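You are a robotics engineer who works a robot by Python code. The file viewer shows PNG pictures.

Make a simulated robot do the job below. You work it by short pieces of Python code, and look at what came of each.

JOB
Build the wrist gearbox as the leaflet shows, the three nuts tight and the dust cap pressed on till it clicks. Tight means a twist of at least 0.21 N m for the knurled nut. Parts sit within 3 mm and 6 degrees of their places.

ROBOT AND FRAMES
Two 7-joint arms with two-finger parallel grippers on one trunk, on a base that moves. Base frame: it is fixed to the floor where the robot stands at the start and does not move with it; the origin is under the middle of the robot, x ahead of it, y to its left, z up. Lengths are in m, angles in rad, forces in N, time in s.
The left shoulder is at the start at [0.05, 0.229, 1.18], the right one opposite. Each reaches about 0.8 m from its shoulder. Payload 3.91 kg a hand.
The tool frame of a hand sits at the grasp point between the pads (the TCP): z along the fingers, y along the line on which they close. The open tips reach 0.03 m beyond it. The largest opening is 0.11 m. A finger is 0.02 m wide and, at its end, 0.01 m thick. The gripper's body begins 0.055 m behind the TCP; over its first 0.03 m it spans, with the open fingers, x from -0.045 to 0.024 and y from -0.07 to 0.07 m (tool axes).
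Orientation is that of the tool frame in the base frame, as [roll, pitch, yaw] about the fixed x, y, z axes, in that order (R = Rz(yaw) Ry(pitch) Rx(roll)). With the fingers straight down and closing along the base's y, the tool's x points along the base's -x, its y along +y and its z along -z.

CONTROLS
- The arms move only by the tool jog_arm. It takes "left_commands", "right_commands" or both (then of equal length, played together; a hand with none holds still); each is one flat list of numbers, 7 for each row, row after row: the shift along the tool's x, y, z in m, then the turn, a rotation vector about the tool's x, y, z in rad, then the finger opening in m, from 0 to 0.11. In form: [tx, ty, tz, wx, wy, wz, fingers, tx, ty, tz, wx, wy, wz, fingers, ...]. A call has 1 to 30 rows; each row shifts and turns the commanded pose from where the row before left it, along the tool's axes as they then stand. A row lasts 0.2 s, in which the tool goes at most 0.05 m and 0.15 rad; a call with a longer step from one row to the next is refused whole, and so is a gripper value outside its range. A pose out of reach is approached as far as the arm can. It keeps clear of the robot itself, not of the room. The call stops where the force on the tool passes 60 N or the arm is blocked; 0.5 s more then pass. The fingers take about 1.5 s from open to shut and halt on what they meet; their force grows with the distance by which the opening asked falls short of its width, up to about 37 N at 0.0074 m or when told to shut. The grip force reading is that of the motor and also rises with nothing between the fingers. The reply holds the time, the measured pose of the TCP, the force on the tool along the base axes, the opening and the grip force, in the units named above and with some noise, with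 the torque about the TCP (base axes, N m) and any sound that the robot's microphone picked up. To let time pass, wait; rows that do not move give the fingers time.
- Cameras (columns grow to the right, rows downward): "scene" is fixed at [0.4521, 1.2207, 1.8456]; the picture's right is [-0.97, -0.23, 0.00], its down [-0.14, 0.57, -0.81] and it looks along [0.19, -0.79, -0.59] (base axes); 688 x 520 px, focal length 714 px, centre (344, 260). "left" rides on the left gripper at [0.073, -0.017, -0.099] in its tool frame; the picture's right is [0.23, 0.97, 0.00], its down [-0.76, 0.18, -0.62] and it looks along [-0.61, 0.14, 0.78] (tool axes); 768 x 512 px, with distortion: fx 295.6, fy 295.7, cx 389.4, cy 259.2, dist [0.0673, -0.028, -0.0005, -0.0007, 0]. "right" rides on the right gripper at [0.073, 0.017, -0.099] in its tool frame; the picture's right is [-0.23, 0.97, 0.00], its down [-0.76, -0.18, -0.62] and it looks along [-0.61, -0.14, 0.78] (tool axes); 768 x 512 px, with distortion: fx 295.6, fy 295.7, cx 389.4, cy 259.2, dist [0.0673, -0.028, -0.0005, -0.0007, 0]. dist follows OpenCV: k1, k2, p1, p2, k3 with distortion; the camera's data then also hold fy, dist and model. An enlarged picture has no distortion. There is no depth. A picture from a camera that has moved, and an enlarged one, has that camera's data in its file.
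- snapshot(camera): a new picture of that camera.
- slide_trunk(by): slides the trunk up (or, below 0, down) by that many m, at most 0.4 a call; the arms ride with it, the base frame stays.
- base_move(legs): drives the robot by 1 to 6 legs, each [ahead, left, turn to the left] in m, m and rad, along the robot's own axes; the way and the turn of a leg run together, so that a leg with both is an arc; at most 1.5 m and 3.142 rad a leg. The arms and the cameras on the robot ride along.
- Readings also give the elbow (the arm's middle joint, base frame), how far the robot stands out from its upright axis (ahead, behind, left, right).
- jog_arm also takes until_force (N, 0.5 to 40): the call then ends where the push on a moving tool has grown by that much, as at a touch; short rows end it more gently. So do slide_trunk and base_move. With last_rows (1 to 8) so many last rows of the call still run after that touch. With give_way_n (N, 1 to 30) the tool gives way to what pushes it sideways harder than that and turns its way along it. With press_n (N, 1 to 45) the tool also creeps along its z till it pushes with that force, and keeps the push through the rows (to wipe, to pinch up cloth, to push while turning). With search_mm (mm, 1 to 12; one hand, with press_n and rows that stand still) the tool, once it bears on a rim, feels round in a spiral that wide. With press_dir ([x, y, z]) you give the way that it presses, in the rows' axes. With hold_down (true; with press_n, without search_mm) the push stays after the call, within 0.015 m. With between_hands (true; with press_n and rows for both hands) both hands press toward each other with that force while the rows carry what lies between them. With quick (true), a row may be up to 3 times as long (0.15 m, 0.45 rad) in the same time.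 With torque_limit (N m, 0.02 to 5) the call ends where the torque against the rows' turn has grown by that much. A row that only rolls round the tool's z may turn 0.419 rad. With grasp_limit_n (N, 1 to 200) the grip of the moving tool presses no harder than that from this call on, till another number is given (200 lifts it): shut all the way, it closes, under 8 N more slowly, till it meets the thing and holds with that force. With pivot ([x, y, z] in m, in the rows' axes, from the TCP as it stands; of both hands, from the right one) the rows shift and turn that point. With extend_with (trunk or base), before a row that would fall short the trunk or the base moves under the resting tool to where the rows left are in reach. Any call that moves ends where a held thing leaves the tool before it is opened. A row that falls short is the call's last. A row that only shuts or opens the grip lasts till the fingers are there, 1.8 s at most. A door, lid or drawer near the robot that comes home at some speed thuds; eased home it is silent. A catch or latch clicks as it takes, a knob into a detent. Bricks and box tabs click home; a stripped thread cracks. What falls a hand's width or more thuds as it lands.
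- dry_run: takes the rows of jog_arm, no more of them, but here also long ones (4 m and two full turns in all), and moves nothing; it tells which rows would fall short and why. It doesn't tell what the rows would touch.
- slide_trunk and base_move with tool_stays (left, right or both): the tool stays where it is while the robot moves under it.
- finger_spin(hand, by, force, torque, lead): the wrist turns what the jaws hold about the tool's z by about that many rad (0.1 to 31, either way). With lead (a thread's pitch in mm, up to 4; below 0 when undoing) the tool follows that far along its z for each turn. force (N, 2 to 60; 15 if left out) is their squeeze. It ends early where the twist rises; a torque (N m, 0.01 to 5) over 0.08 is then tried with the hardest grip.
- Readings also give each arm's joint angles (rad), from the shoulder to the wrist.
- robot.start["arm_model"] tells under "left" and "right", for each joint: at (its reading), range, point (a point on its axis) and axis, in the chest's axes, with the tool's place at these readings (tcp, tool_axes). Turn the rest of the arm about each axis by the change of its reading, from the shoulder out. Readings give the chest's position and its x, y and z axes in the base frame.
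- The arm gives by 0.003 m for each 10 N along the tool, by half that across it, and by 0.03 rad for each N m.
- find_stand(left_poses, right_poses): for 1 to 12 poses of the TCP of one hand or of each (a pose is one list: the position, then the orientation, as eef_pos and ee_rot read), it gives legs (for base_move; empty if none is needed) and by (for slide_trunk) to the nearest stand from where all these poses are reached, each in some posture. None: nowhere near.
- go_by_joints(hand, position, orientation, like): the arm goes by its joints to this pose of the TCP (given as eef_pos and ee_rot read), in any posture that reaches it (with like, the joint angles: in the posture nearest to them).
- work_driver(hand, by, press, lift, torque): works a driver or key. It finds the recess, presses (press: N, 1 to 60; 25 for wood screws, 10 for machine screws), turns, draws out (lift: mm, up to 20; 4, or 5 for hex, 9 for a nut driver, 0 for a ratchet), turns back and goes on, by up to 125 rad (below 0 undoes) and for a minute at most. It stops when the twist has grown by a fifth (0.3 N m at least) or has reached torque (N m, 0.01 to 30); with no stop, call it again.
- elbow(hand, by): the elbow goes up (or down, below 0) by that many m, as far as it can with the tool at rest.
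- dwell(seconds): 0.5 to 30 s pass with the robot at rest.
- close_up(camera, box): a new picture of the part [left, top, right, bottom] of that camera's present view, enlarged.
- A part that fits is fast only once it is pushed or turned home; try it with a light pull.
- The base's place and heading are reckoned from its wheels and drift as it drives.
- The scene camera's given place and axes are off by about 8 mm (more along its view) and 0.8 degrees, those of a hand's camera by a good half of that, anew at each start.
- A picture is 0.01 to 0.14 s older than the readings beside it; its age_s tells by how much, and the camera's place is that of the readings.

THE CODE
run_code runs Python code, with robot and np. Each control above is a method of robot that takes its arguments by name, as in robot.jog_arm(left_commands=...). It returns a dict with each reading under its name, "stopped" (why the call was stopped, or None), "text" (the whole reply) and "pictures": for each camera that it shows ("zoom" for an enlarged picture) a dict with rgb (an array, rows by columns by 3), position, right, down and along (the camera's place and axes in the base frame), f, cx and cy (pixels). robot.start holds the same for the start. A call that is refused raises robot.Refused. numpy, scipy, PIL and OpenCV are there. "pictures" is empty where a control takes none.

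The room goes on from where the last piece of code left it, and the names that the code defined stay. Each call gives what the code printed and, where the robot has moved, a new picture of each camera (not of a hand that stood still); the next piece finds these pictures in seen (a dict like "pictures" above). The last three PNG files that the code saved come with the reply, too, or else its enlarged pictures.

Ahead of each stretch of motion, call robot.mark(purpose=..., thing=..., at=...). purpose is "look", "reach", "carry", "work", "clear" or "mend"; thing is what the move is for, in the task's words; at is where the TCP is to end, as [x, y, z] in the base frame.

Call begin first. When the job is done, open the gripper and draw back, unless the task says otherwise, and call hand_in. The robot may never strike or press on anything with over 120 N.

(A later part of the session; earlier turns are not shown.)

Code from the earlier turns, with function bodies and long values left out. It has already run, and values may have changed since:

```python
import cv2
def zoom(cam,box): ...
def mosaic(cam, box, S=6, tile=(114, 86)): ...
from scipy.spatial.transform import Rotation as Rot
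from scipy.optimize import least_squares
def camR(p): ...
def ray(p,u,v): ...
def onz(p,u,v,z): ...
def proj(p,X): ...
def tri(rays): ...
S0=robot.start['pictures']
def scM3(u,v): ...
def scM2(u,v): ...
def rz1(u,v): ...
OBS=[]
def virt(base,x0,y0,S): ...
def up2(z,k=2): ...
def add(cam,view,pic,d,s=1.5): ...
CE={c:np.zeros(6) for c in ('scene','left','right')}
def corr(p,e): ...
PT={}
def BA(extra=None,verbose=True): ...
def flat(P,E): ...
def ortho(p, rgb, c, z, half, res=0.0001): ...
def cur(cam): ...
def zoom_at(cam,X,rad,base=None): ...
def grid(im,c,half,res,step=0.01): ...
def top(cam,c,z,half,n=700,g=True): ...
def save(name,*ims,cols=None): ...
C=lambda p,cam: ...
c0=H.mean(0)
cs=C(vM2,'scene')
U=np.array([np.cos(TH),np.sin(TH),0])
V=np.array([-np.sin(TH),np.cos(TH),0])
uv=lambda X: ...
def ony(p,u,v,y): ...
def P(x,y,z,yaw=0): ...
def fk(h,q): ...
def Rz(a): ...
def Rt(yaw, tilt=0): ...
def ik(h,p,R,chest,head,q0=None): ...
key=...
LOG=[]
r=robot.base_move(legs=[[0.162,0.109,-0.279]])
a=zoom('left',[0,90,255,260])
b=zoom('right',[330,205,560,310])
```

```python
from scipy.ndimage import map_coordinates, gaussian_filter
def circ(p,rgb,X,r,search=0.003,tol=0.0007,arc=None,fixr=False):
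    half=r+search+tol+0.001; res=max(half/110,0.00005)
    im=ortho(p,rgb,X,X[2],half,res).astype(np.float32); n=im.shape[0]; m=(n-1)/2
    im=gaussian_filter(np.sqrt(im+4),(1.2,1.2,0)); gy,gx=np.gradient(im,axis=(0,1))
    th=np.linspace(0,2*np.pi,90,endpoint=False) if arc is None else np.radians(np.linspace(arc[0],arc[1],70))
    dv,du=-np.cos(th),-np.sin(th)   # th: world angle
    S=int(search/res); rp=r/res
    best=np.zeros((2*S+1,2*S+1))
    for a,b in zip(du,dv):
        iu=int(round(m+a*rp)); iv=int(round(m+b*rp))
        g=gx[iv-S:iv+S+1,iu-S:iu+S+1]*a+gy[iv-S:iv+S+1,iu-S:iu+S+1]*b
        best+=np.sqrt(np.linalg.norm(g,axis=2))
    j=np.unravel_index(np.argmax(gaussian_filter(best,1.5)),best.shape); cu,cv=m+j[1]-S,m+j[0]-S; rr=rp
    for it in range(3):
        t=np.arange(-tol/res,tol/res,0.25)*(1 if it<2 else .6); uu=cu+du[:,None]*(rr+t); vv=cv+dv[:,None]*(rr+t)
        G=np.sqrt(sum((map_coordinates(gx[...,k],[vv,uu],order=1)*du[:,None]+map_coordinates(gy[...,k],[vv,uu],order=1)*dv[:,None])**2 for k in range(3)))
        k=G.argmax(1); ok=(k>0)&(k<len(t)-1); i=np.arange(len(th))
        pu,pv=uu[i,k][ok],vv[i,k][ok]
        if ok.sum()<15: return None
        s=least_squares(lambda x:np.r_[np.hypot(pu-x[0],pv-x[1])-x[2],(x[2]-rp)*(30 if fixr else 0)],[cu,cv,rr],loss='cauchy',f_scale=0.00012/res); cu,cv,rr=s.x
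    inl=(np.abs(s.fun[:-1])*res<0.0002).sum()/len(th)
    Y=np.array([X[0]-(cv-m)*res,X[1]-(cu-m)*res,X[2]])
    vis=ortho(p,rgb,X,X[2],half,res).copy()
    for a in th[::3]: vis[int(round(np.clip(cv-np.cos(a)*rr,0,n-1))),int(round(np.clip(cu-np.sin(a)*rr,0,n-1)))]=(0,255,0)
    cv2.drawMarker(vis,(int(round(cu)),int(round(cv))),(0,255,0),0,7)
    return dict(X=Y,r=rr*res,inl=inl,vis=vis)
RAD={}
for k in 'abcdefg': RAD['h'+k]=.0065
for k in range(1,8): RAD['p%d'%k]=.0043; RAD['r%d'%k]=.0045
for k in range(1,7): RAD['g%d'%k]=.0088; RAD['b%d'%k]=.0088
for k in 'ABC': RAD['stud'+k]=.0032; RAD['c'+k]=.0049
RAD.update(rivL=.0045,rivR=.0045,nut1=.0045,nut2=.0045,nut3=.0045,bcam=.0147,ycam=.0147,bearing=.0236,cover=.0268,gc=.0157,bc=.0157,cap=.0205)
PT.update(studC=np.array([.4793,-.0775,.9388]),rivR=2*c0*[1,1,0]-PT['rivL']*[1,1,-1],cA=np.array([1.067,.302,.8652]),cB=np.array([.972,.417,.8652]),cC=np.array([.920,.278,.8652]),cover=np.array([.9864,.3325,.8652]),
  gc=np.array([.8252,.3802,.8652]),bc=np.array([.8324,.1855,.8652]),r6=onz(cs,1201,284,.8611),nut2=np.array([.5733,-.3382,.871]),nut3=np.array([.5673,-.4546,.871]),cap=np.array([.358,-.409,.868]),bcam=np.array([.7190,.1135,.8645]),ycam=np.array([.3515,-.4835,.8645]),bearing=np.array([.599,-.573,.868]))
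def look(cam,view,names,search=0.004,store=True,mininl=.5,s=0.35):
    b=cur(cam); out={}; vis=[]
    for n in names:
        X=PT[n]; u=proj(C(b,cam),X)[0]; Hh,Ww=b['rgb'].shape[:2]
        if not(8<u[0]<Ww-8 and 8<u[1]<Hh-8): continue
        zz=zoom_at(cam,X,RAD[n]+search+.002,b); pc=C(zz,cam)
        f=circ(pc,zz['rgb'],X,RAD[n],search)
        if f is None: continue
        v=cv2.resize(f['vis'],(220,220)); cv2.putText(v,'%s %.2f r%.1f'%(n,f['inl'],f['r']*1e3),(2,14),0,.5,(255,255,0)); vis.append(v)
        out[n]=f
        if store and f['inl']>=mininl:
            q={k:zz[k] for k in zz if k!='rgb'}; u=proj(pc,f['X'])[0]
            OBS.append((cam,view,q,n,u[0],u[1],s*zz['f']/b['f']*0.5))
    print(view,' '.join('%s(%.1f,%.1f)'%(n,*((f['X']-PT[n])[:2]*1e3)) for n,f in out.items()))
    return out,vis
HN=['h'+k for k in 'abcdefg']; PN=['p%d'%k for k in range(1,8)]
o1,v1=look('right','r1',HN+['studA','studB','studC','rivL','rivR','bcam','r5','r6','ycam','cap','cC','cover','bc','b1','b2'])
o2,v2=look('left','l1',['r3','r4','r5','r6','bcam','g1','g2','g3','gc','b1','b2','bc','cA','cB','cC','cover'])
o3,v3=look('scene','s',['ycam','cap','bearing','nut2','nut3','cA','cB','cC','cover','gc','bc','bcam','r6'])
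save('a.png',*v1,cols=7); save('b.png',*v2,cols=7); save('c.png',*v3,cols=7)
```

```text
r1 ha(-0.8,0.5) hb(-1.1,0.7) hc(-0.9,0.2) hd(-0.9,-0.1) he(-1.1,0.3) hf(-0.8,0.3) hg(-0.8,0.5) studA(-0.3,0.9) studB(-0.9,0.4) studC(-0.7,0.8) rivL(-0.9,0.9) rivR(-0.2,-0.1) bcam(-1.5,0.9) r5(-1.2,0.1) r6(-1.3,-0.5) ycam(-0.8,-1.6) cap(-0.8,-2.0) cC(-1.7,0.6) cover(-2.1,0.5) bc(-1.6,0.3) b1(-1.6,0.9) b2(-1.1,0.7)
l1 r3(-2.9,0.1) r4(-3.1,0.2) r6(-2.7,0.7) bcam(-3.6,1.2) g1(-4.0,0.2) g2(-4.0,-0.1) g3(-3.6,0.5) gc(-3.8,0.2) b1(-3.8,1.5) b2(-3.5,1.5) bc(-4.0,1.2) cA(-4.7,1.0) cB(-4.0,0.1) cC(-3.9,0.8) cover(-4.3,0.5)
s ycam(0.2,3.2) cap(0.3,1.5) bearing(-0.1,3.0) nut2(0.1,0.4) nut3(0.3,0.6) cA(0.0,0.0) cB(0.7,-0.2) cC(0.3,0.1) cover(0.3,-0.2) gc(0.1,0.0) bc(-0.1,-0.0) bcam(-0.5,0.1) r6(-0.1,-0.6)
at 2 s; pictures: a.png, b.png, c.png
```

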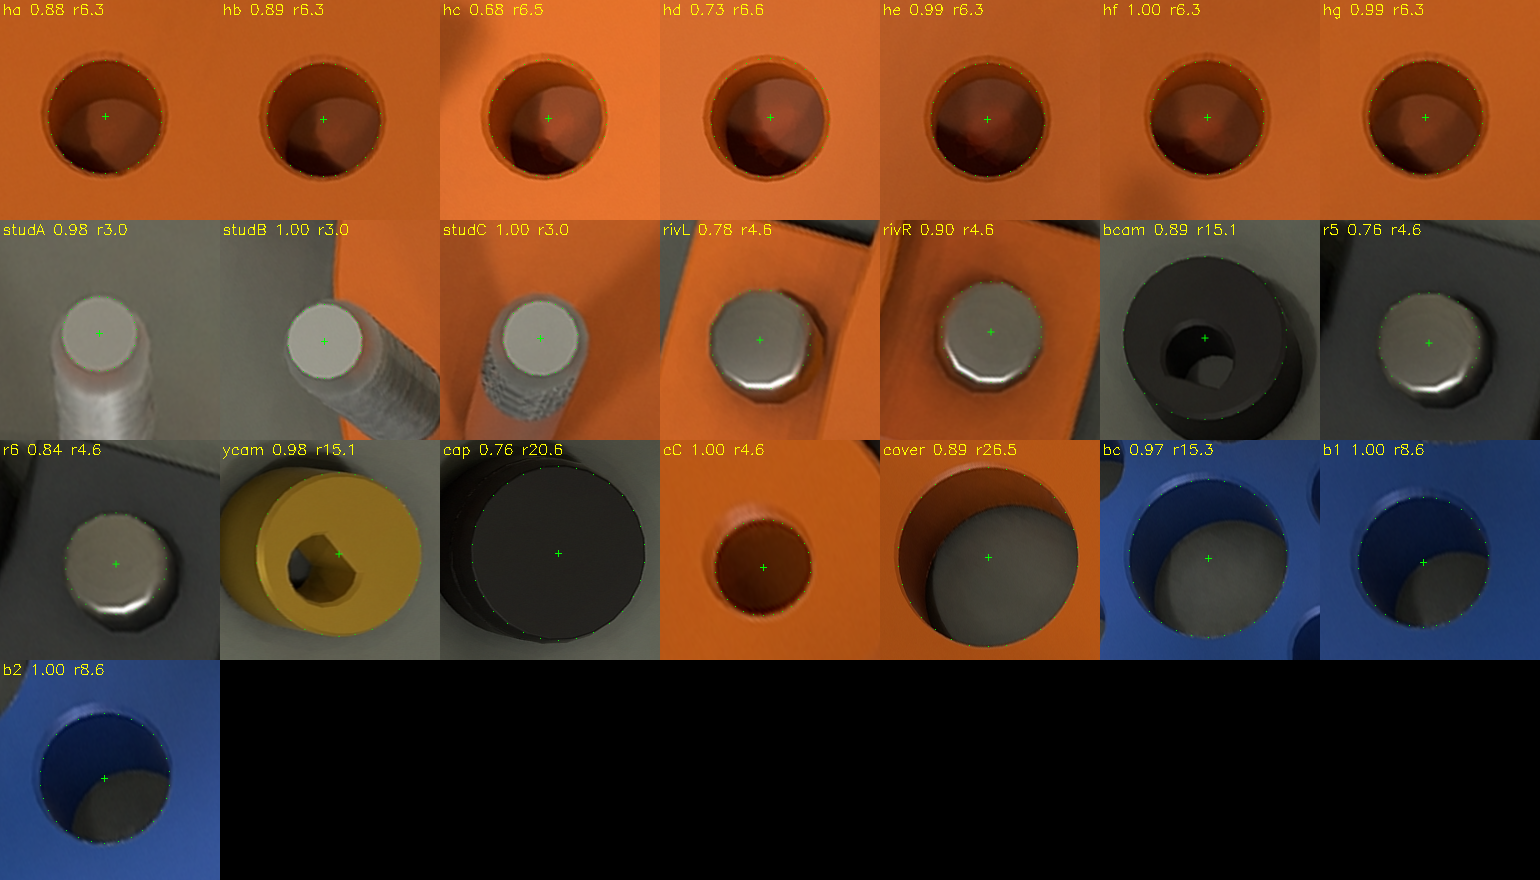

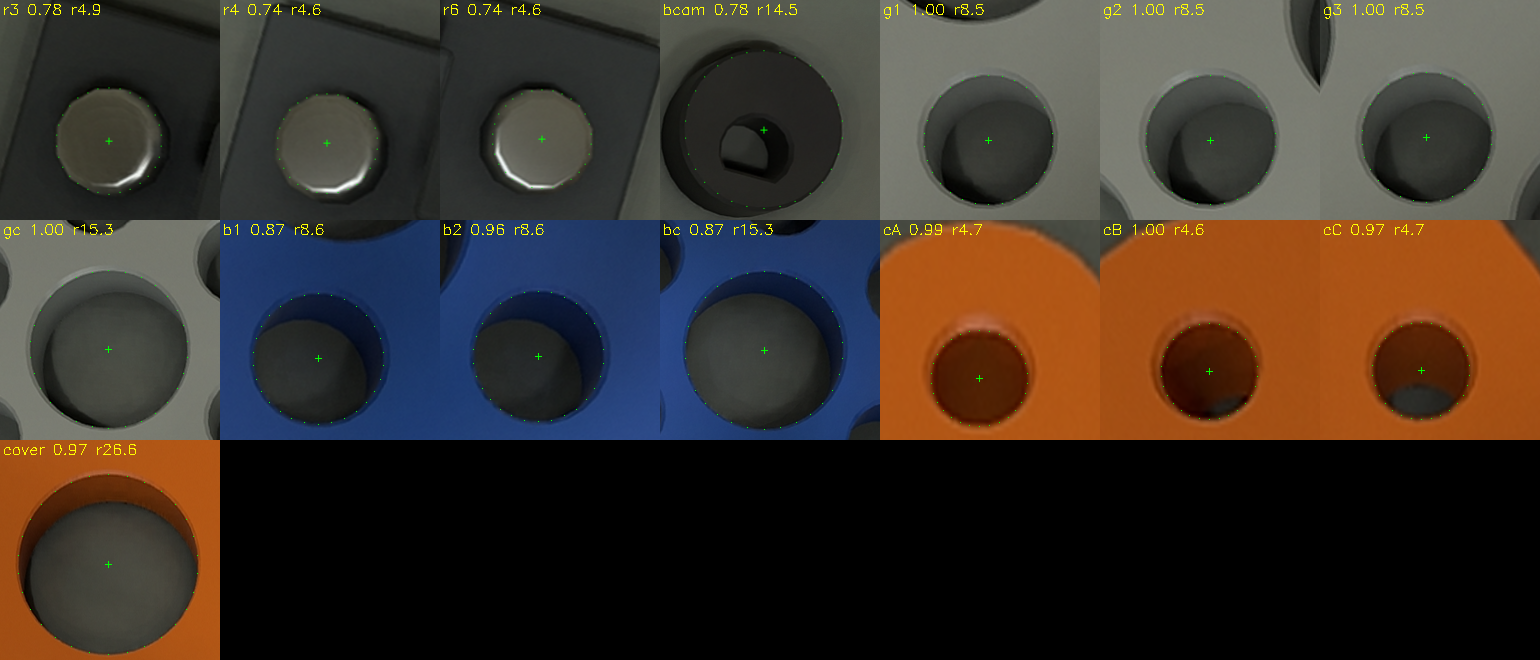

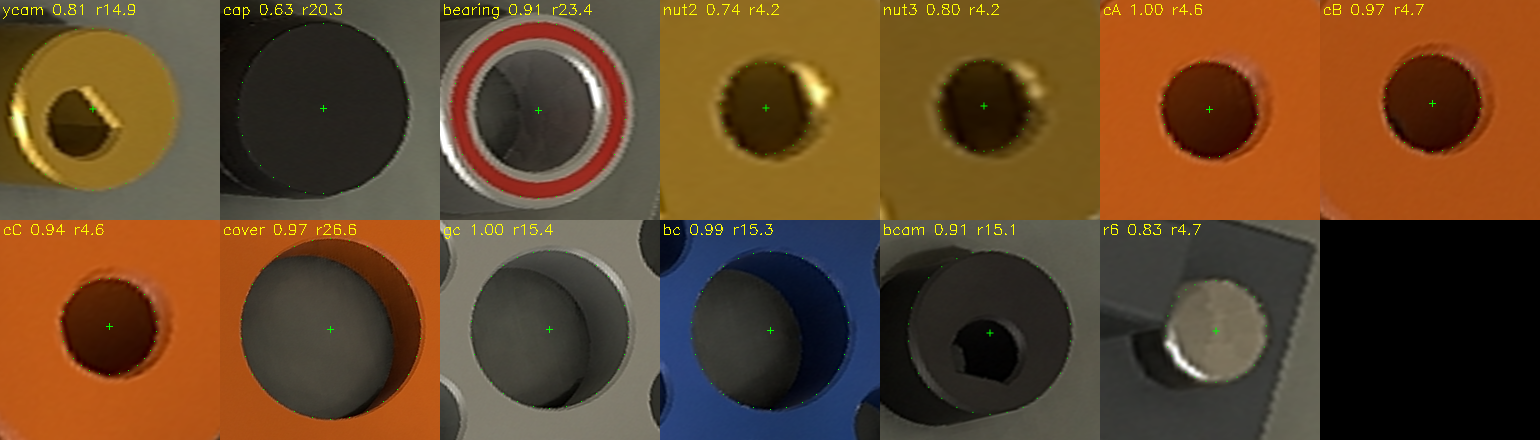

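```python
from scipy.sparse import lil_matrix
OBS=[o for o in OBS if not(o[3] in('bcam','ycam','bearing','nut2') and o[6]==1.5)]
RAD.update({k:.0063 for k in HN}); RAD.update({'stud'+k:.003 for k in 'ABC'}); RAD.update({'c'+k:.0046 for k in 'ABC'}); RAD.update({k+str(i):.0085 for k in 'gb' for i in range(1,7)}); RAD.update(gc=.0153,bc=.0153,bcam=.015,ycam=.015,cover=.0266,nut1=.0042,nut2=.0042,nut3=.0042)
VST={'r0':'0','l0':'0'}; STAND='A'; SE={'0':np.zeros(3),'A':np.zeros(3)}; VE={}
VSIG=np.array([.0007]*3+[.001]*3)
def vpose(p,ce,ve,se):
    R=camR(p); t=np.array(p['position'])+R@(ce[:3]+ve[:3]); R=R@Rot.from_rotvec(ce[3:]+ve[3:]).as_matrix()
    Z=Rz(se[2]); piv=np.array([.54,0,0]); t=Z@(t-piv)+piv+[se[0],se[1],0]; R=Z@R
    q=dict(p); q['position']=t; q['right'],q['down'],q['along']=R.T; return q
FLAT=[(HN,1e-4),(PN,3e-4),(['r1','r2','r3','r4','r5','r6'],2e-4),(['studA','studB','studC'],1e-4),(['rivL','rivR'],2e-4),(['g1','g2','g3','gc','b1','b2','bc'],2e-4),(['cA','cB','cC','cover'],2e-4),(['bcam','ycam'],3e-4),(['nut1','nut2','nut3'],3e-4)]
EXTRA=[]
def BA2(verbose=True):
    for o in OBS: 
        if o[1]!='s': VST.setdefault(o[1],STAND); VE.setdefault(o[1],np.zeros(6))
    names=sorted({o[3] for o in OBS}); views=sorted(VE); st=[k for k in SE if k!=STAND]; cams=['scene','left','right']
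    n0=18; n1=n0+6*len(views); n2=n1+3*len(st); idx={n:i for i,n in enumerate(names)}
    x0=np.r_[np.concatenate([CE[c] for c in cams]),np.concatenate([VE[v] for v in views]),np.concatenate([SE[k] for k in st]),np.ravel([PT[n] for n in names])]
    G={}
    for o in OBS: G.setdefault(o[1],[]).append(o)
    GG={}
    for v,g in G.items():
        nn=np.array([[(o[4]-o[2]['cx'])/o[2]['f'],(o[5]-o[2]['cy'])/o[2]['f']] for o in g]); sg=np.array([[o[6]/o[2]['f']] for o in g])
        GG[v]=(g[0][0],g[0][2],[idx[o[3]] for o in g],nn,sg)
    P0=np.array([PT[n] for n in names])
    def vres(v,x):
        cam,p,ii,nn,sg=GG[v]; X=x[n2:].reshape(-1,3); ce=x[6*cams.index(cam):][:6]
        if v=='s': q=vpose(p,ce,np.zeros(6),np.zeros(3))
        else: q=vpose(p,ce,x[n0+6*views.index(v):][:6],np.zeros(3) if VST[v]==STAND else x[n1+3*st.index(VST[v]):][:3])
        c=(X[ii]-q['position'])@camR(q); return ((c[:,:2]/c[:,2:]-nn)/sg)
    def res(x):
        r=[vres(v,x).ravel() for v in GG]; r=[np.sign(a)*np.sqrt(2*4*(np.sqrt(1+a*a/4)-1)) for a in r]; X=x[n2:].reshape(-1,3)
        r.append(x[:6]/np.array([.006,.006,.01,.008,.008,.008])); r.append(x[6:18]/np.array([.003,.003,.004,.005,.005,.005]*2))
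        r.append((x[n0:n1].reshape(-1,6)/VSIG).ravel()); r.append((x[n1:n2].reshape(-1,3)/[.005,.005,.01]).ravel())
        r.append(((X-P0)/.02).ravel())
        for grp,sg in FLAT:
            zs=np.array([X[idx[n],2] for n in grp if n in idx])
            if len(zs)>1: r.append((zs-zs.mean())/sg)
        for f in EXTRA: r.append(np.atleast_1d(f(lambda n:X[idx[n]],dict(zip(cams,x[:18].reshape(3,6))))))
        return np.concatenate(r)
    x=x0.copy()
    for it in range(6):
        r=res(x); J=np.empty((len(r),len(x)))
        for j in range(len(x)): y=x.copy(); y[j]+=1e-6; J[:,j]=(res(y)-r)/1e-6
        dx=np.linalg.lstsq(J,-r,rcond=None)[0]; x+=dx
        if np.abs(dx).max()<2e-5: break
    sd=np.sqrt(np.diag(np.linalg.inv(J.T@J)))
    for i,c in enumerate(cams): CE[c]=x[6*i:][:6]
    for i,v in enumerate(views): VE[v]=x[n0+6*i:][:6]
    for i,k in enumerate(st): SE[k]=x[n1+3*i:][:3]
    for n,i in idx.items(): PT[n]=x[n2+3*i:][:3]
    if verbose:
        print('chi2',(res(x)**2).sum(),'dof',len(r)-len(x))
        for i,c in enumerate(cams): print(c,np.round(CE[c]*1e3,2),'sd',np.round(sd[6*i:][:6]*1e3,2))
        for v in views[-12:]: print(v,np.round(VE[v]*1e3,2),'rms',np.round(np.sqrt((vres(v,x)**2).mean()),2) if v in GG else '')
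        print('stands',SE,'sd ha',sd[n2+3*idx['ha']:][:3]*1e3)
        for v in GG:
            for o,e in zip(G[v],vres(v,x)):
                if np.abs(e).max()>3.5: print('out',v,o[3],np.round(e,1))
BA2()
for n in sorted(PT): print(n,PT[n])
```

```text
Traceback (most recent call last):
  File "code15", line 60, in <module>
    BA2()
    ~~~^^
  File "code15", line 18, in BA2
    x0=np.r_[np.concatenate([CE[c] for c in cams]),np.concatenate([VE[v] for v in views]),np.concatenate([SE[k] for k in st]),np.ravel([PT[n] for n in names])]
                                                                                                                                        ~~^^^
KeyError: 'b3'
at 2 s; pictures: none, as the robot has not moved
```

```python
OBS=[o for o in OBS if o[3] in PT]
BA2()
for n in sorted(PT): print(n,PT[n])
```

```text
chi2 34.83632734899306 dof 299
scene [-0.1   5.59  7.97 -0.61  4.9  -4.79] sd [3.39 2.88 6.26 1.6  2.33 2.03]
left [1.46 1.34 0.78 1.1  2.65 1.84] sd [1.92 1.83 2.04 1.77 2.14 2.29]
right [-1.46  1.81  0.03  0.27  0.99  1.86] sd [2.1  1.96 2.25 2.34 1.98 2.33]
l0 [ 0.09 -0.58  0.19  0.39 -0.23  0.52] rms 0.38
l1 [-0.01  0.65 -0.17 -0.35  0.34 -0.45] rms 0.25
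r0 [ 0.07  0.34  0.08 -0.34 -0.04 -0.41] rms 0.33
r1 [-0.15 -0.24 -0.08  0.35  0.08  0.48] rms 0.24
stands {'0': array([-0.0011,  0.0006,  0.0015]), 'A': array([0., 0., 0.])} sd ha [1.9568 1.9365 2.2614]
b1 [0.7991 0.1898 0.8649]
b2 [0.8113 0.1612 0.8648]
bc [0.8301 0.1862 0.8648]
bcam [0.7164 0.1144 0.865 ]
bearing [ 0.5978 -0.5728  0.8675]
cA [1.0642 0.3032 0.8648]
cB [0.9699 0.4176 0.8648]
cC [0.9179 0.2789 0.8648]
cap [ 0.357  -0.4087  0.8684]
cover [0.9839 0.3333 0.8648]
g1 [0.7919 0.3787 0.8649]
g2 [0.8057 0.4067 0.8649]
g3 [0.8092 0.3528 0.8648]
gc [0.823  0.3808 0.8648]
ha [ 0.5959 -0.0199  0.877 ]
hb [0.5771 0.0251 0.877 ]
hc [0.53   0.0384 0.877 ]
hd [0.4904 0.01   0.877 ]
he [ 0.4877 -0.0386  0.877 ]
hf [ 0.5242 -0.0711  0.877 ]
hg [ 0.5724 -0.0628  0.877 ]
nut1 [0.6379 0.3935 0.8709]
nut2 [ 0.5722 -0.3389  0.8709]
nut3 [ 0.5664 -0.4556  0.8709]
p1 [0.5189 0.2028 0.9041]
p2 [0.5306 0.2433 0.9043]
p3 [0.5422 0.2839 0.9042]
p4 [0.5537 0.3247 0.9041]
p5 [0.5652 0.3652 0.9042]
p6 [0.5768 0.4056 0.9042]
p7 [0.5883 0.4462 0.9042]
r1 [0.5102 0.1704 0.861 ]
r2 [0.5981 0.4783 0.861 ]
r3 [0.6834 0.4309 0.8609]
r4 [0.732  0.4171 0.8609]
r5 [0.6077 0.1656 0.8609]
r6 [0.6561 0.1519 0.8609]
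rivL [0.5711 0.0926 0.8658]
rivR [ 0.5087 -0.1263  0.8658]
shaft [ 0.5401 -0.0166  0.8963]
studA [ 0.6221 -0.0404  0.939 ]
studB [0.519  0.0664 0.9389]
studC [ 0.4782 -0.0763  0.9389]
ycam [ 0.3505 -0.4823  0.8649]
at 2 s; pictures: none, as the robot has not moved
```

```python
FZ={}
ims=[]
for cam,boxes in dict(left=[[205,150,333,235],[450,205,578,290]],right=[[215,195,343,280],[465,145,593,230]]).items():
    for i,bx in enumerate(boxes):
        FZ[cam,i]=zoom(cam,bx); ims.append(FZ[cam,i]['rgb'])
br=lambda im,g=.6:(255*(im/255.)**g).astype(np.uint8)
save('a.png',*[br(i) for i in ims],cols=2)
ims=[]
for cam,cs_ in dict(left=[(183,316),(299,329),(532,363),(616,375)],right=[(168,365),(255,351),(493,315),(612,298)]).items():
    for i,c in enumerate(cs_):
        z=zoom(cam,[c[0]-64,c[1]-42,c[0]+64,c[1]+42]); FZ[cam,'s',i]=z; ims.append(br(z['rgb'][106:406,234:534],.5))
save('b.png',*ims,cols=4)
for cam in ('left','right'):
    r=LOG[-1]; p=r['pictures'][cam]; R=Rot.from_euler('xyz',r[cam+'_ee_rot']).as_matrix()
    print(cam,R.T@(p['position']-r[cam+'_eef_pos']),(R.T@camR(p)).T)
    r=robot.start; p=r['pictures'][cam]; R=Rot.from_euler('xyz',r[cam+'_ee_rot']).as_matrix()
    print(cam,R.T@(p['position']-r[cam+'_eef_pos']),(R.T@camR(p)).T)
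```

```text
Traceback (most recent call last):
  File "code17", line 15, in <module>
    r=LOG[-1]; p=r['pictures'][cam]; R=Rot.from_euler('xyz',r[cam+'_ee_rot']).as_matrix()
                 ~~~~~~~~~~~~~^^^^^
KeyError: 'left'
at 2 s; pictures: a.png, b.png
```

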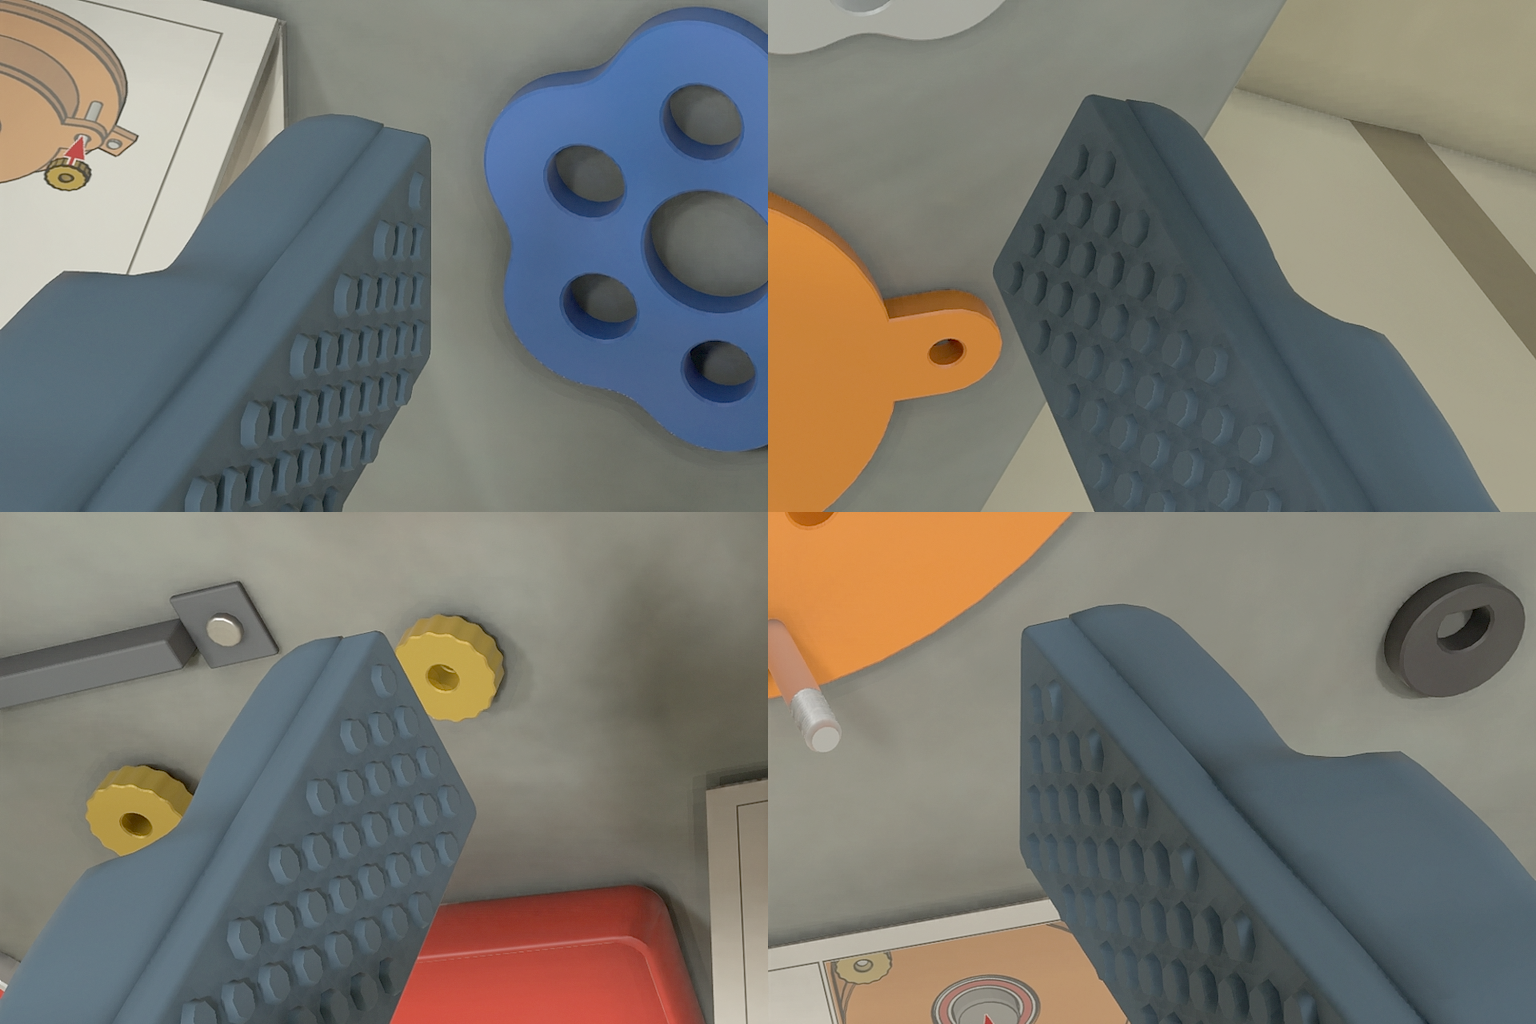

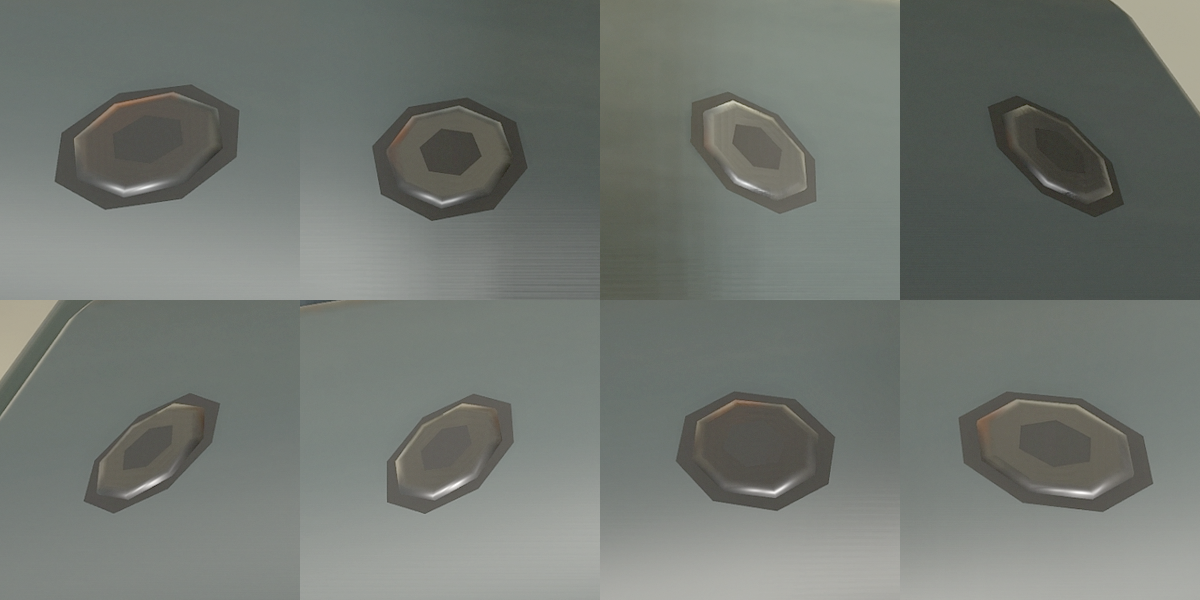

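```python
for cam in ('left','right'):
    for r,p in ((LOG[-1],cur(cam)),(robot.start,S0[cam])):
        R=Rot.from_euler('xyz',r[cam+'_ee_rot']).as_matrix()
        print(cam,R.T@(p['position']-np.array(r[cam+'_eef_pos'])),(R.T@camR(p)).T.ravel())
def orth(R): u,_,v=np.linalg.svd(R); return u@v
MT={'left':np.array([.073,-.017,-.099]),'right':np.array([.073,.017,-.099])}
MR={'left':orth(np.array([[.228,.9737,0],[-.7615,.1783,-.623],[-.6066,.142,.7822]]).T),'right':orth(np.array([[-.228,.9737,0],[-.7615,-.1783,-.623],[-.6066,-.142,.7822]]).T)}
def tcam(cam,z,ce=None):
    q={k:z[k] for k in z if k!='rgb'}; q['position']=MT[cam]; q['right'],q['down'],q['along']=MR[cam].T
    return corr(q,CE[cam] if ce is None else ce)
FC={('left',0):[(-1,1,(431,138)),(-1,-1,(431,358))],('left',1):[(1,1,(1090-768,93)),(1,-1,(991-768,270))],
    ('right',0):[(-1,1,(381,629-512)),(-1,-1,(478,810-512))],('right',1):[(1,1,(1021-768,627-512)),(1,-1,(1020-768,852-512))]}
for (cam,i),L in FC.items():
    for sy,sx,px in L:
        for nm,ce in (('nom',np.zeros(6)),('fit',CE[cam])):
            o,d=ray(tcam(cam,FZ[cam,i],ce),*px); print(cam,sy,sx,nm,(o+d*(0.03-o[2])/d[2])*1e3,end='  ')
        print()
SC={'left':[(147,147),(450-300,159),(753-600,153),(1056-900,156)],'right':[(152,453-300),(450-300,453-300),(755-600,451-300),(1056-900,451-300)]}
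for i in range(4):
    X,e=tri([ray(tcam(c,FZ[c,'s',i]),SC[c][i][0]+234,SC[c][i][1]+106) for c in SC]); print(X*1e3,e)
```

```text
left [ 0.0761 -0.0196 -0.0997] [ 0.227   0.9739 -0.0001 -0.7615  0.1774 -0.6235 -0.6072  0.1416  0.7818]
left [ 0.0733 -0.0202 -0.1   ] [ 0.2267  0.974  -0.0007 -0.7628  0.1772 -0.6219 -0.6056  0.1415  0.783 ]
right [ 0.0715  0.0159 -0.1012] [-0.229   0.9734  0.0008 -0.7617 -0.1787 -0.6227 -0.606  -0.1432  0.7825]
right [ 0.0723  0.0154 -0.0997] [-0.2283  0.9736 -0.0008 -0.762  -0.1792 -0.6224 -0.6061 -0.1415  0.7827]
left -1 1 nom [  9.6458 -53.5514  30.    ]  left -1 1 fit [  8.7138 -51.3921  30.    ]  
left -1 -1 nom [ -9.4099 -53.5194  30.    ]  left -1 -1 fit [-10.3206 -51.3463  30.    ]  
left 1 1 nom [10.1275 56.0132 30.    ]  left 1 1 fit [ 9.0647 58.3555 30.    ]  
left 1 -1 nom [-8.8604 55.7962 30.    ]  left 1 -1 fit [-9.9483 58.1223 30.    ]  
right -1 1 nom [ 12.9144 -52.8348  30.    ]  right -1 1 fit [ 11.4243 -54.9123  30.    ]  
right -1 -1 nom [ -5.916  -52.7356  30.    ]  right -1 -1 fit [ -7.5517 -54.8302  30.    ]  
right 1 1 nom [13.2173 55.7213 30.    ]  right 1 1 fit [11.5394 54.5342 30.    ]  
right 1 -1 nom [-5.591  55.7994 30.    ]  right 1 -1 fit [-7.4452 54.5982 30.    ]  
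[ 30.3716 -37.5951 -67.666 ] [0.0006536234638026758, 0.0006536234638026668]
[ 29.5891 -20.4829 -67.0263] [0.0006697202806122688, 0.0006697202806122732]
[ 27.6853  23.8621 -65.5309] [0.0006951592567115036, 0.0006951592567115096]
[ 26.8867  43.3366 -64.8819] [0.000698293888860406, 0.0006982938888603982]
at 2 s; pictures: none, as the robot has not moved
```

```python
import inspect
PT.update(fc=np.array([.0095,.055,.03]),s1=np.array([.0286,.022,-.066]),s2=np.array([.0286,.040,-.066]))
XN=['fc','s1','s2']
def fing(P,E):
    r=[]
    fc=P('fc')
    for (cam,i),L in FC.items():
        q=tcam(cam,FZ[cam,i],E[cam])
        for sy,sx,px in L: r+=list((proj(q,fc*[sx,sy,1])[0]-px)/2.5)
    for cam in SC:
        for i,(n,sy) in enumerate((('s2',-1),('s1',-1),('s1',1),('s2',1))):
            r+=list((proj(tcam(cam,FZ[cam,'s',i],E[cam]),P(n)*[1,sy,1])[0]-np.array(SC[cam][i])-[234,106])/4.)
    r+=[(fc[1]-.0552)/.0005,(fc[2]-.03)/.0004]
    return np.array(r)
EXTRA[:]=[fing]
def BA2(verbose=True):
    for o in OBS: 
        if o[1]!='s': VST.setdefault(o[1],STAND); VE.setdefault(o[1],np.zeros(6))
    names=sorted({o[3] for o in OBS})+XN; views=list(VE); st=[k for k in SE if k!=STAND]; cams=['scene','left','right']
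    n0=18; n1=n0+6*len(views); n2=n1+3*len(st); idx={n:i for i,n in enumerate(names)}
    x0=np.r_[np.concatenate([CE[c] for c in cams]),np.concatenate([VE[v] for v in views]),np.concatenate([SE[k] for k in st]),np.ravel([PT[n] for n in names])]
    G={}
    for o in OBS: G.setdefault(o[1],[]).append(o)
    GG={}
    for v,g in G.items():
        nn=np.array([[(o[4]-o[2]['cx'])/o[2]['f'],(o[5]-o[2]['cy'])/o[2]['f']] for o in g]); sg=np.array([[o[6]/o[2]['f']] for o in g])
        GG[v]=(g[0][0],g[0][2],[idx[o[3]] for o in g],nn,sg)
    P0=np.array([PT[n] for n in names])
    def vres(v,x):
        cam,p,ii,nn,sg=GG[v]; X=x[n2:].reshape(-1,3); ce=x[6*cams.index(cam):][:6]
        if v=='s': q=vpose(p,ce,np.zeros(6),np.zeros(3))
        else: q=vpose(p,ce,x[n0+6*views.index(v):][:6],np.zeros(3) if VST[v]==STAND else x[n1+3*st.index(VST[v]):][:3])
        c=(X[ii]-q['position'])@camR(q); return ((c[:,:2]/c[:,2:]-nn)/sg)
    rob=lambda a:np.sign(a)*np.sqrt(8*(np.sqrt(1+a*a/4)-1))
    blocks=[]
    for v in GG:
        dep=list(range(6*cams.index(GG[v][0]),6*cams.index(GG[v][0])+6))+[n2+3*i+k for i in set(GG[v][2]) for k in range(3)]
        if v!='s':
            dep+=list(range(n0+6*views.index(v),n0+6*views.index(v)+6))
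            if VST[v]!=STAND: dep+=list(range(n1+3*st.index(VST[v]),n1+3*st.index(VST[v])+3))
        blocks.append((lambda x,v=v:rob(vres(v,x).ravel()),dep))
    def pri(x):
        X=x[n2:].reshape(-1,3); r=[x[:6]/np.array([.006,.006,.01,.008,.008,.008]),x[6:18]/np.array([.003,.003,.004,.005,.005,.005]*2),(x[n0:n1].reshape(-1,6)/VSIG).ravel(),(x[n1:n2].reshape(-1,3)/[.005,.005,.01]).ravel(),((X-P0)/.02).ravel()]
        for grp,sg in FLAT:
            zs=np.array([X[idx[n],2] for n in grp if n in idx])
            if len(zs)>1: r.append((zs-zs.mean())/sg)
        return np.concatenate(r)
    blocks.append((pri,range(len(x0))))
    for f in EXTRA: blocks.append((lambda x,f=f:f(lambda n:x[n2+3*idx[n]:][:3],dict(zip(cams,x[:18].reshape(3,6)))),list(range(6,18))+list(range(len(x0)-3*len(XN),len(x0)))))
    x=x0.copy()
    for it in range(6):
        rs=[];Js=[]
        for f,dep in blocks:
            r=f(x); J=np.zeros((len(r),len(x)))
            for j in dep: y=x.copy(); y[j]+=1e-6; J[:,j]=(f(y)-r)/1e-6
            rs.append(r);Js.append(J)
        r=np.concatenate(rs);J=np.vstack(Js)
        dx=np.linalg.solve(J.T@J,-J.T@r); x+=dx
        if np.abs(dx).max()<2e-5: break
    sd=np.sqrt(np.diag(np.linalg.inv(J.T@J)))
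    for i,c in enumerate(cams): CE[c]=x[6*i:][:6]
    for i,v in enumerate(views): VE[v]=x[n0+6*i:][:6]
    for i,k in enumerate(st): SE[k]=x[n1+3*i:][:3]
    for n,i in idx.items(): PT[n]=x[n2+3*i:][:3]
    if verbose:
        print('chi2',(r**2).sum(),'dof',len(r)-len(x),'fingers',(rs[-1]**2).sum(),[PT[n]*1e3 for n in XN])
        for i,c in enumerate(cams): print(c,np.round(CE[c]*1e3,2),'sd',np.round(sd[6*i:][:6]*1e3,2))
        for v in views[-10:]: print(v,np.round(VE[v]*1e3,2),'rms',np.round(np.sqrt((vres(v,x)**2).mean()),2) if v in GG else '')
        print('stands',SE,'ha',PT['ha'],'sd',sd[n2+3*idx['ha']:][:3]*1e3)
        for v in GG:
            for o,e in zip(G[v],vres(v,x)):
                if np.abs(e).max()>3.5: print('out',v,o[3],np.round(e,1))
VSIG=np.array([.001]*3+[.001]*3)
BA2()
# ---- motion helpers
LAST=LOG[-1]
def rd(h,r=None):
    r=r or LAST; return np.array(r[h+'_eef_pos']),Rot.from_euler('xyz',r[h+'_ee_rot']).as_matrix()
POSE={h:list(rd(h)) for h in ('left','right')}; OPEN={'left':.11,'right':.11}
def plan(h,wps,v=0.042,w=0.12,blend=0.04,acc=0.014,vend=None):
    # wps: (pos,R or None,opening or None); gives list of (p,R,g) samples
    P=[POSE[h][0]];Rs=[POSE[h][1]];Gs=[OPEN[h]]
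    for p,R,g in wps: P.append(np.array(p,float));Rs.append(Rs[-1] if R is None else R);Gs.append(Gs[-1] if g is None else g)
    Y=np.array([np.r_[p,Rot.from_matrix(R@Rs[0].T).as_rotvec()*v/w,g*1e-3] for p,R,g in zip(P,Rs,Gs)])
    D=[Y[0]]
    for i in range(1,len(Y)-1):
        a,b=Y[i-1]-Y[i],Y[i+1]-Y[i]; la,lb=np.linalg.norm(a),np.linalg.norm(b)
        da=min(blend,la*(.5 if i>1 else .8)); db=min(blend,lb*(.5 if i<len(Y)-2 else .8))
        for t in np.linspace(0,1,12): D.append(Y[i]+a/la*da*(1-t)**2+b/lb*db*t*t)
    D.append(Y[-1]); D=np.array(D); dd=np.diff(D,axis=0)
    s=np.r_[0,np.cumsum(np.maximum(np.maximum(np.linalg.norm(dd[:,:3],axis=1),np.linalg.norm(dd[:,3:6],axis=1)),np.abs(dd[:,6])*1e3*.6)+1e-9)]
    L=s[-1]
    for n in range(1,200):
        k=np.arange(n)+.6; st=np.minimum(np.minimum(k*acc,(k[::-1])*(vend or acc)),v)
        if st.sum()>=L: break
    ss=np.cumsum(st)*L/st.sum(); Q=np.stack([np.interp(ss,s,D[:,j]) for j in range(7)],1)
    return [(q[:3],Rot.from_rotvec(q[3:6]*w/v).as_matrix()@Rs[0],float(np.clip(q[6]*1e3,0,.11))) for q in Q]
def torows(h,S):
    p,R=POSE[h]; rows=[]
    for p2,R2,g in S:
        rows+=list(R.T@(p2-p))+list(Rot.from_matrix(R.T@R2).as_rotvec())+[g]; p,R=p2,R2
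    return [float(a) for a in rows]
STAT=[]
def run(S,dry=False,quiet=False,**kw):
    global LAST
    n=max(len(s) for s in S.values()); S={h:s+[s[-1]]*(n-len(s)) for h,s in S.items()}
    args={h+'_commands':torows(h,s) for h,s in S.items()}
    if dry: print(n,robot.dry_run(**args)['text']); return
    r=robot.jog_arm(**args,**kw); LAST=r; LOG.append(r)
    for h,s in S.items():
        p,R=rd(h); OPEN[h]=s[-1][2]; dp=p-s[-1][0]; dr=Rot.from_matrix(R@s[-1][1].T).as_rotvec()
        if r['stopped'] or np.linalg.norm(dp)>.005 or 'press_n' in kw: POSE[h]=[p,R]
        else: POSE[h]=[s[-1][0]+.25*dp,R]
        if not quiet: print(h,'t',r['clock'],'n',n,'pos',p,'d',np.round(dp*1e3,1),np.round(dr*1e3,1),'F',r[h+'_contact_force'],'T',r[h+'_wrist_torque'],'w',r[h+'_gripper_width'],r[h+'_finger_force'],'q',r[h+'_joint angles'])
    ex=[l for l in r['text'].split('\n') if l and not l.startswith(('left_','right_','clock','trunk','robot x','stands','chest'))]
    if r['stopped'] or ex: print('!!',r['stopped'],ex)
    return r
def go(h,wps,dry=False,pk={},**kw): return run({h:plan(h,wps,**pk)},dry,**kw)
Z=np.array([0,0,1.])
SL=plan('left',[(PT['p1']*[1,1,0]+Z*.975,Rt(-25),.03)]); SR=plan('right',[(np.array([.385,-.33,1.13]),Rt(-25),.08),(np.array([.3505,-.482,.99]),Rt(-45),.05)],blend=.1)
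run({'left':SL,'right':SR},dry=True)
```

```text
chi2 44.9392800333218 dof 333 fingers 2.6128618212479875 [array([ 9.5383, 54.9383, 30.0621]), array([ 22.7529,  24.8882, -62.4738]), array([ 22.7182,  45.4422, -62.4533])]
scene [ 0.67  3.24 18.4  -0.53  5.65 -4.36] sd [2.04 2.43 3.48 1.53 1.43 1.34]
left [-1.7   0.32 -0.38  1.3   2.1   2.83] sd [0.2  0.38 1.12 1.69 1.26 0.97]
right [-0.78  3.37  0.72  0.63  0.37  2.39] sd [0.16 0.4  1.11 1.85 1.03 0.97]
r0 [-0.39 -0.3  -0.15  0.03 -0.06 -0.49] rms 0.33
l0 [ 0.23  0.13  0.59  0.11 -0.21  0.1 ] rms 0.37
r1 [-0.47 -1.12 -0.33  0.5   0.09  0.51] rms 0.25
l1 [ 0.22  1.44  0.23 -0.42  0.51 -0.62] rms 0.26
stands {'0': array([-0.    ,  0.0008,  0.0014]), 'A': array([0., 0., 0.])} ha [ 0.5953 -0.0204  0.8803] sd [1.0169 0.8595 1.4916]
15 every row is in reach
at 2 s; pictures: scene
```

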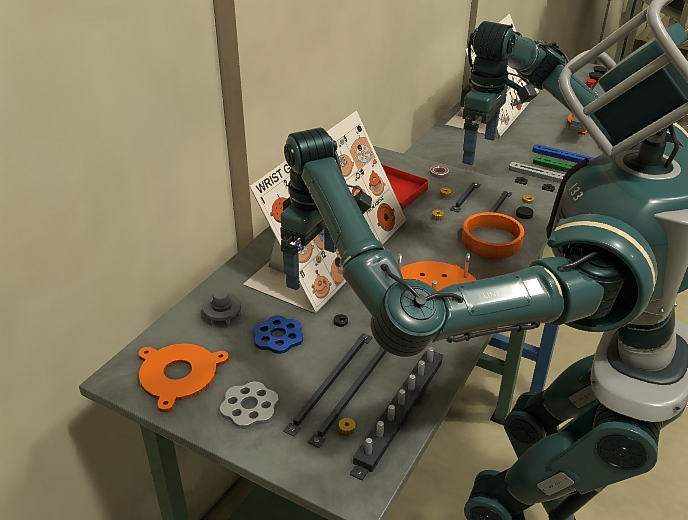

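```python
robot.mark(purpose="reach",thing="pin 1 (left), yellow cam (right)",at=[float(a) for a in SL[-1][0]])
r=run({'left':SL,'right':SR})
def stat(h):
    p=cur(h); pe,R=rd(h); STAT.append((h,R.T@(p['position']-pe),Rot.from_matrix(R.T@orth(camR(p))@MR[h].T).as_rotvec())); print('mount',np.round(STAT[-1][1]*1e3,1),np.round(STAT[-1][2]*1e3,1))
stat('left');stat('right')
o1,v1=look('left','l2',HN+PN+['studA','studB','studC','rivL','r1','r5','r6','bcam','nut1','r3'])
o2,v2=look('right','r2',['ycam','cap','nut2','nut3','bearing','rivR'])
save('a.png',*v1,*v2,cols=7)
```

```text
left t 5.9 n 15 pos [0.5184 0.2011 0.9761] d [-0.6  0.4  1.1] [-0.7 -3.   1.7] F [-1.1, -0.1, 0.3] T [0.03, -0.01, 0.02] w 0.0299 0.1 q [1.443, 1.091, -1.482, 2.443, -1.63, 1.6, -1.944]
right t 5.9 n 15 pos [ 0.3494 -0.4831  0.9897] d [-1.1 -1.1 -0.3] [-4.  -0.3  1.8] F [0.3, 0.5, -0.2] T [0.0, -0.02, 0.02] w 0.05 0.0 q [1.625, 1.716, -1.611, 1.923, 1.564, -1.587, 0.712]
!! None ["left joints allow a turn about the tool's z of: [1.047, -4.887]", "right joints allow a turn about the tool's z of: [2.269, -3.665]"]
mount [ 73.5 -16.8 -99.7] [-1.7 -1.7 -1.1]
mount [ 72.9  17.1 -99.1] [ 2.1  2.1 -0.6]
l2 ha(-2.4,2.8) hb(-0.3,1.7) hc(0.2,2.3) hd(-0.3,2.1) he(-0.3,2.0) hf(-0.3,1.8) hg(-0.3,1.6) p1(-0.2,0.9) p2(-0.2,1.6) p3(-0.2,1.7) p4(0.3,1.8) p5(0.2,1.7) p6(0.3,2.1) studA(0.6,2.0) studB(-0.2,0.9) rivL(0.2,1.3) r1(-0.2,1.5) r5(-0.3,1.6) r6(-0.2,1.4) bcam(2.9,2.6) nut1(0.1,1.6) r3(0.5,1.7)
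r2 ycam(-1.6,0.0) cap(-1.3,0.2) nut3(-2.8,0.5) bearing(2.8,-3.7)
at 6 s; pictures: scene, right, left, a.png
```

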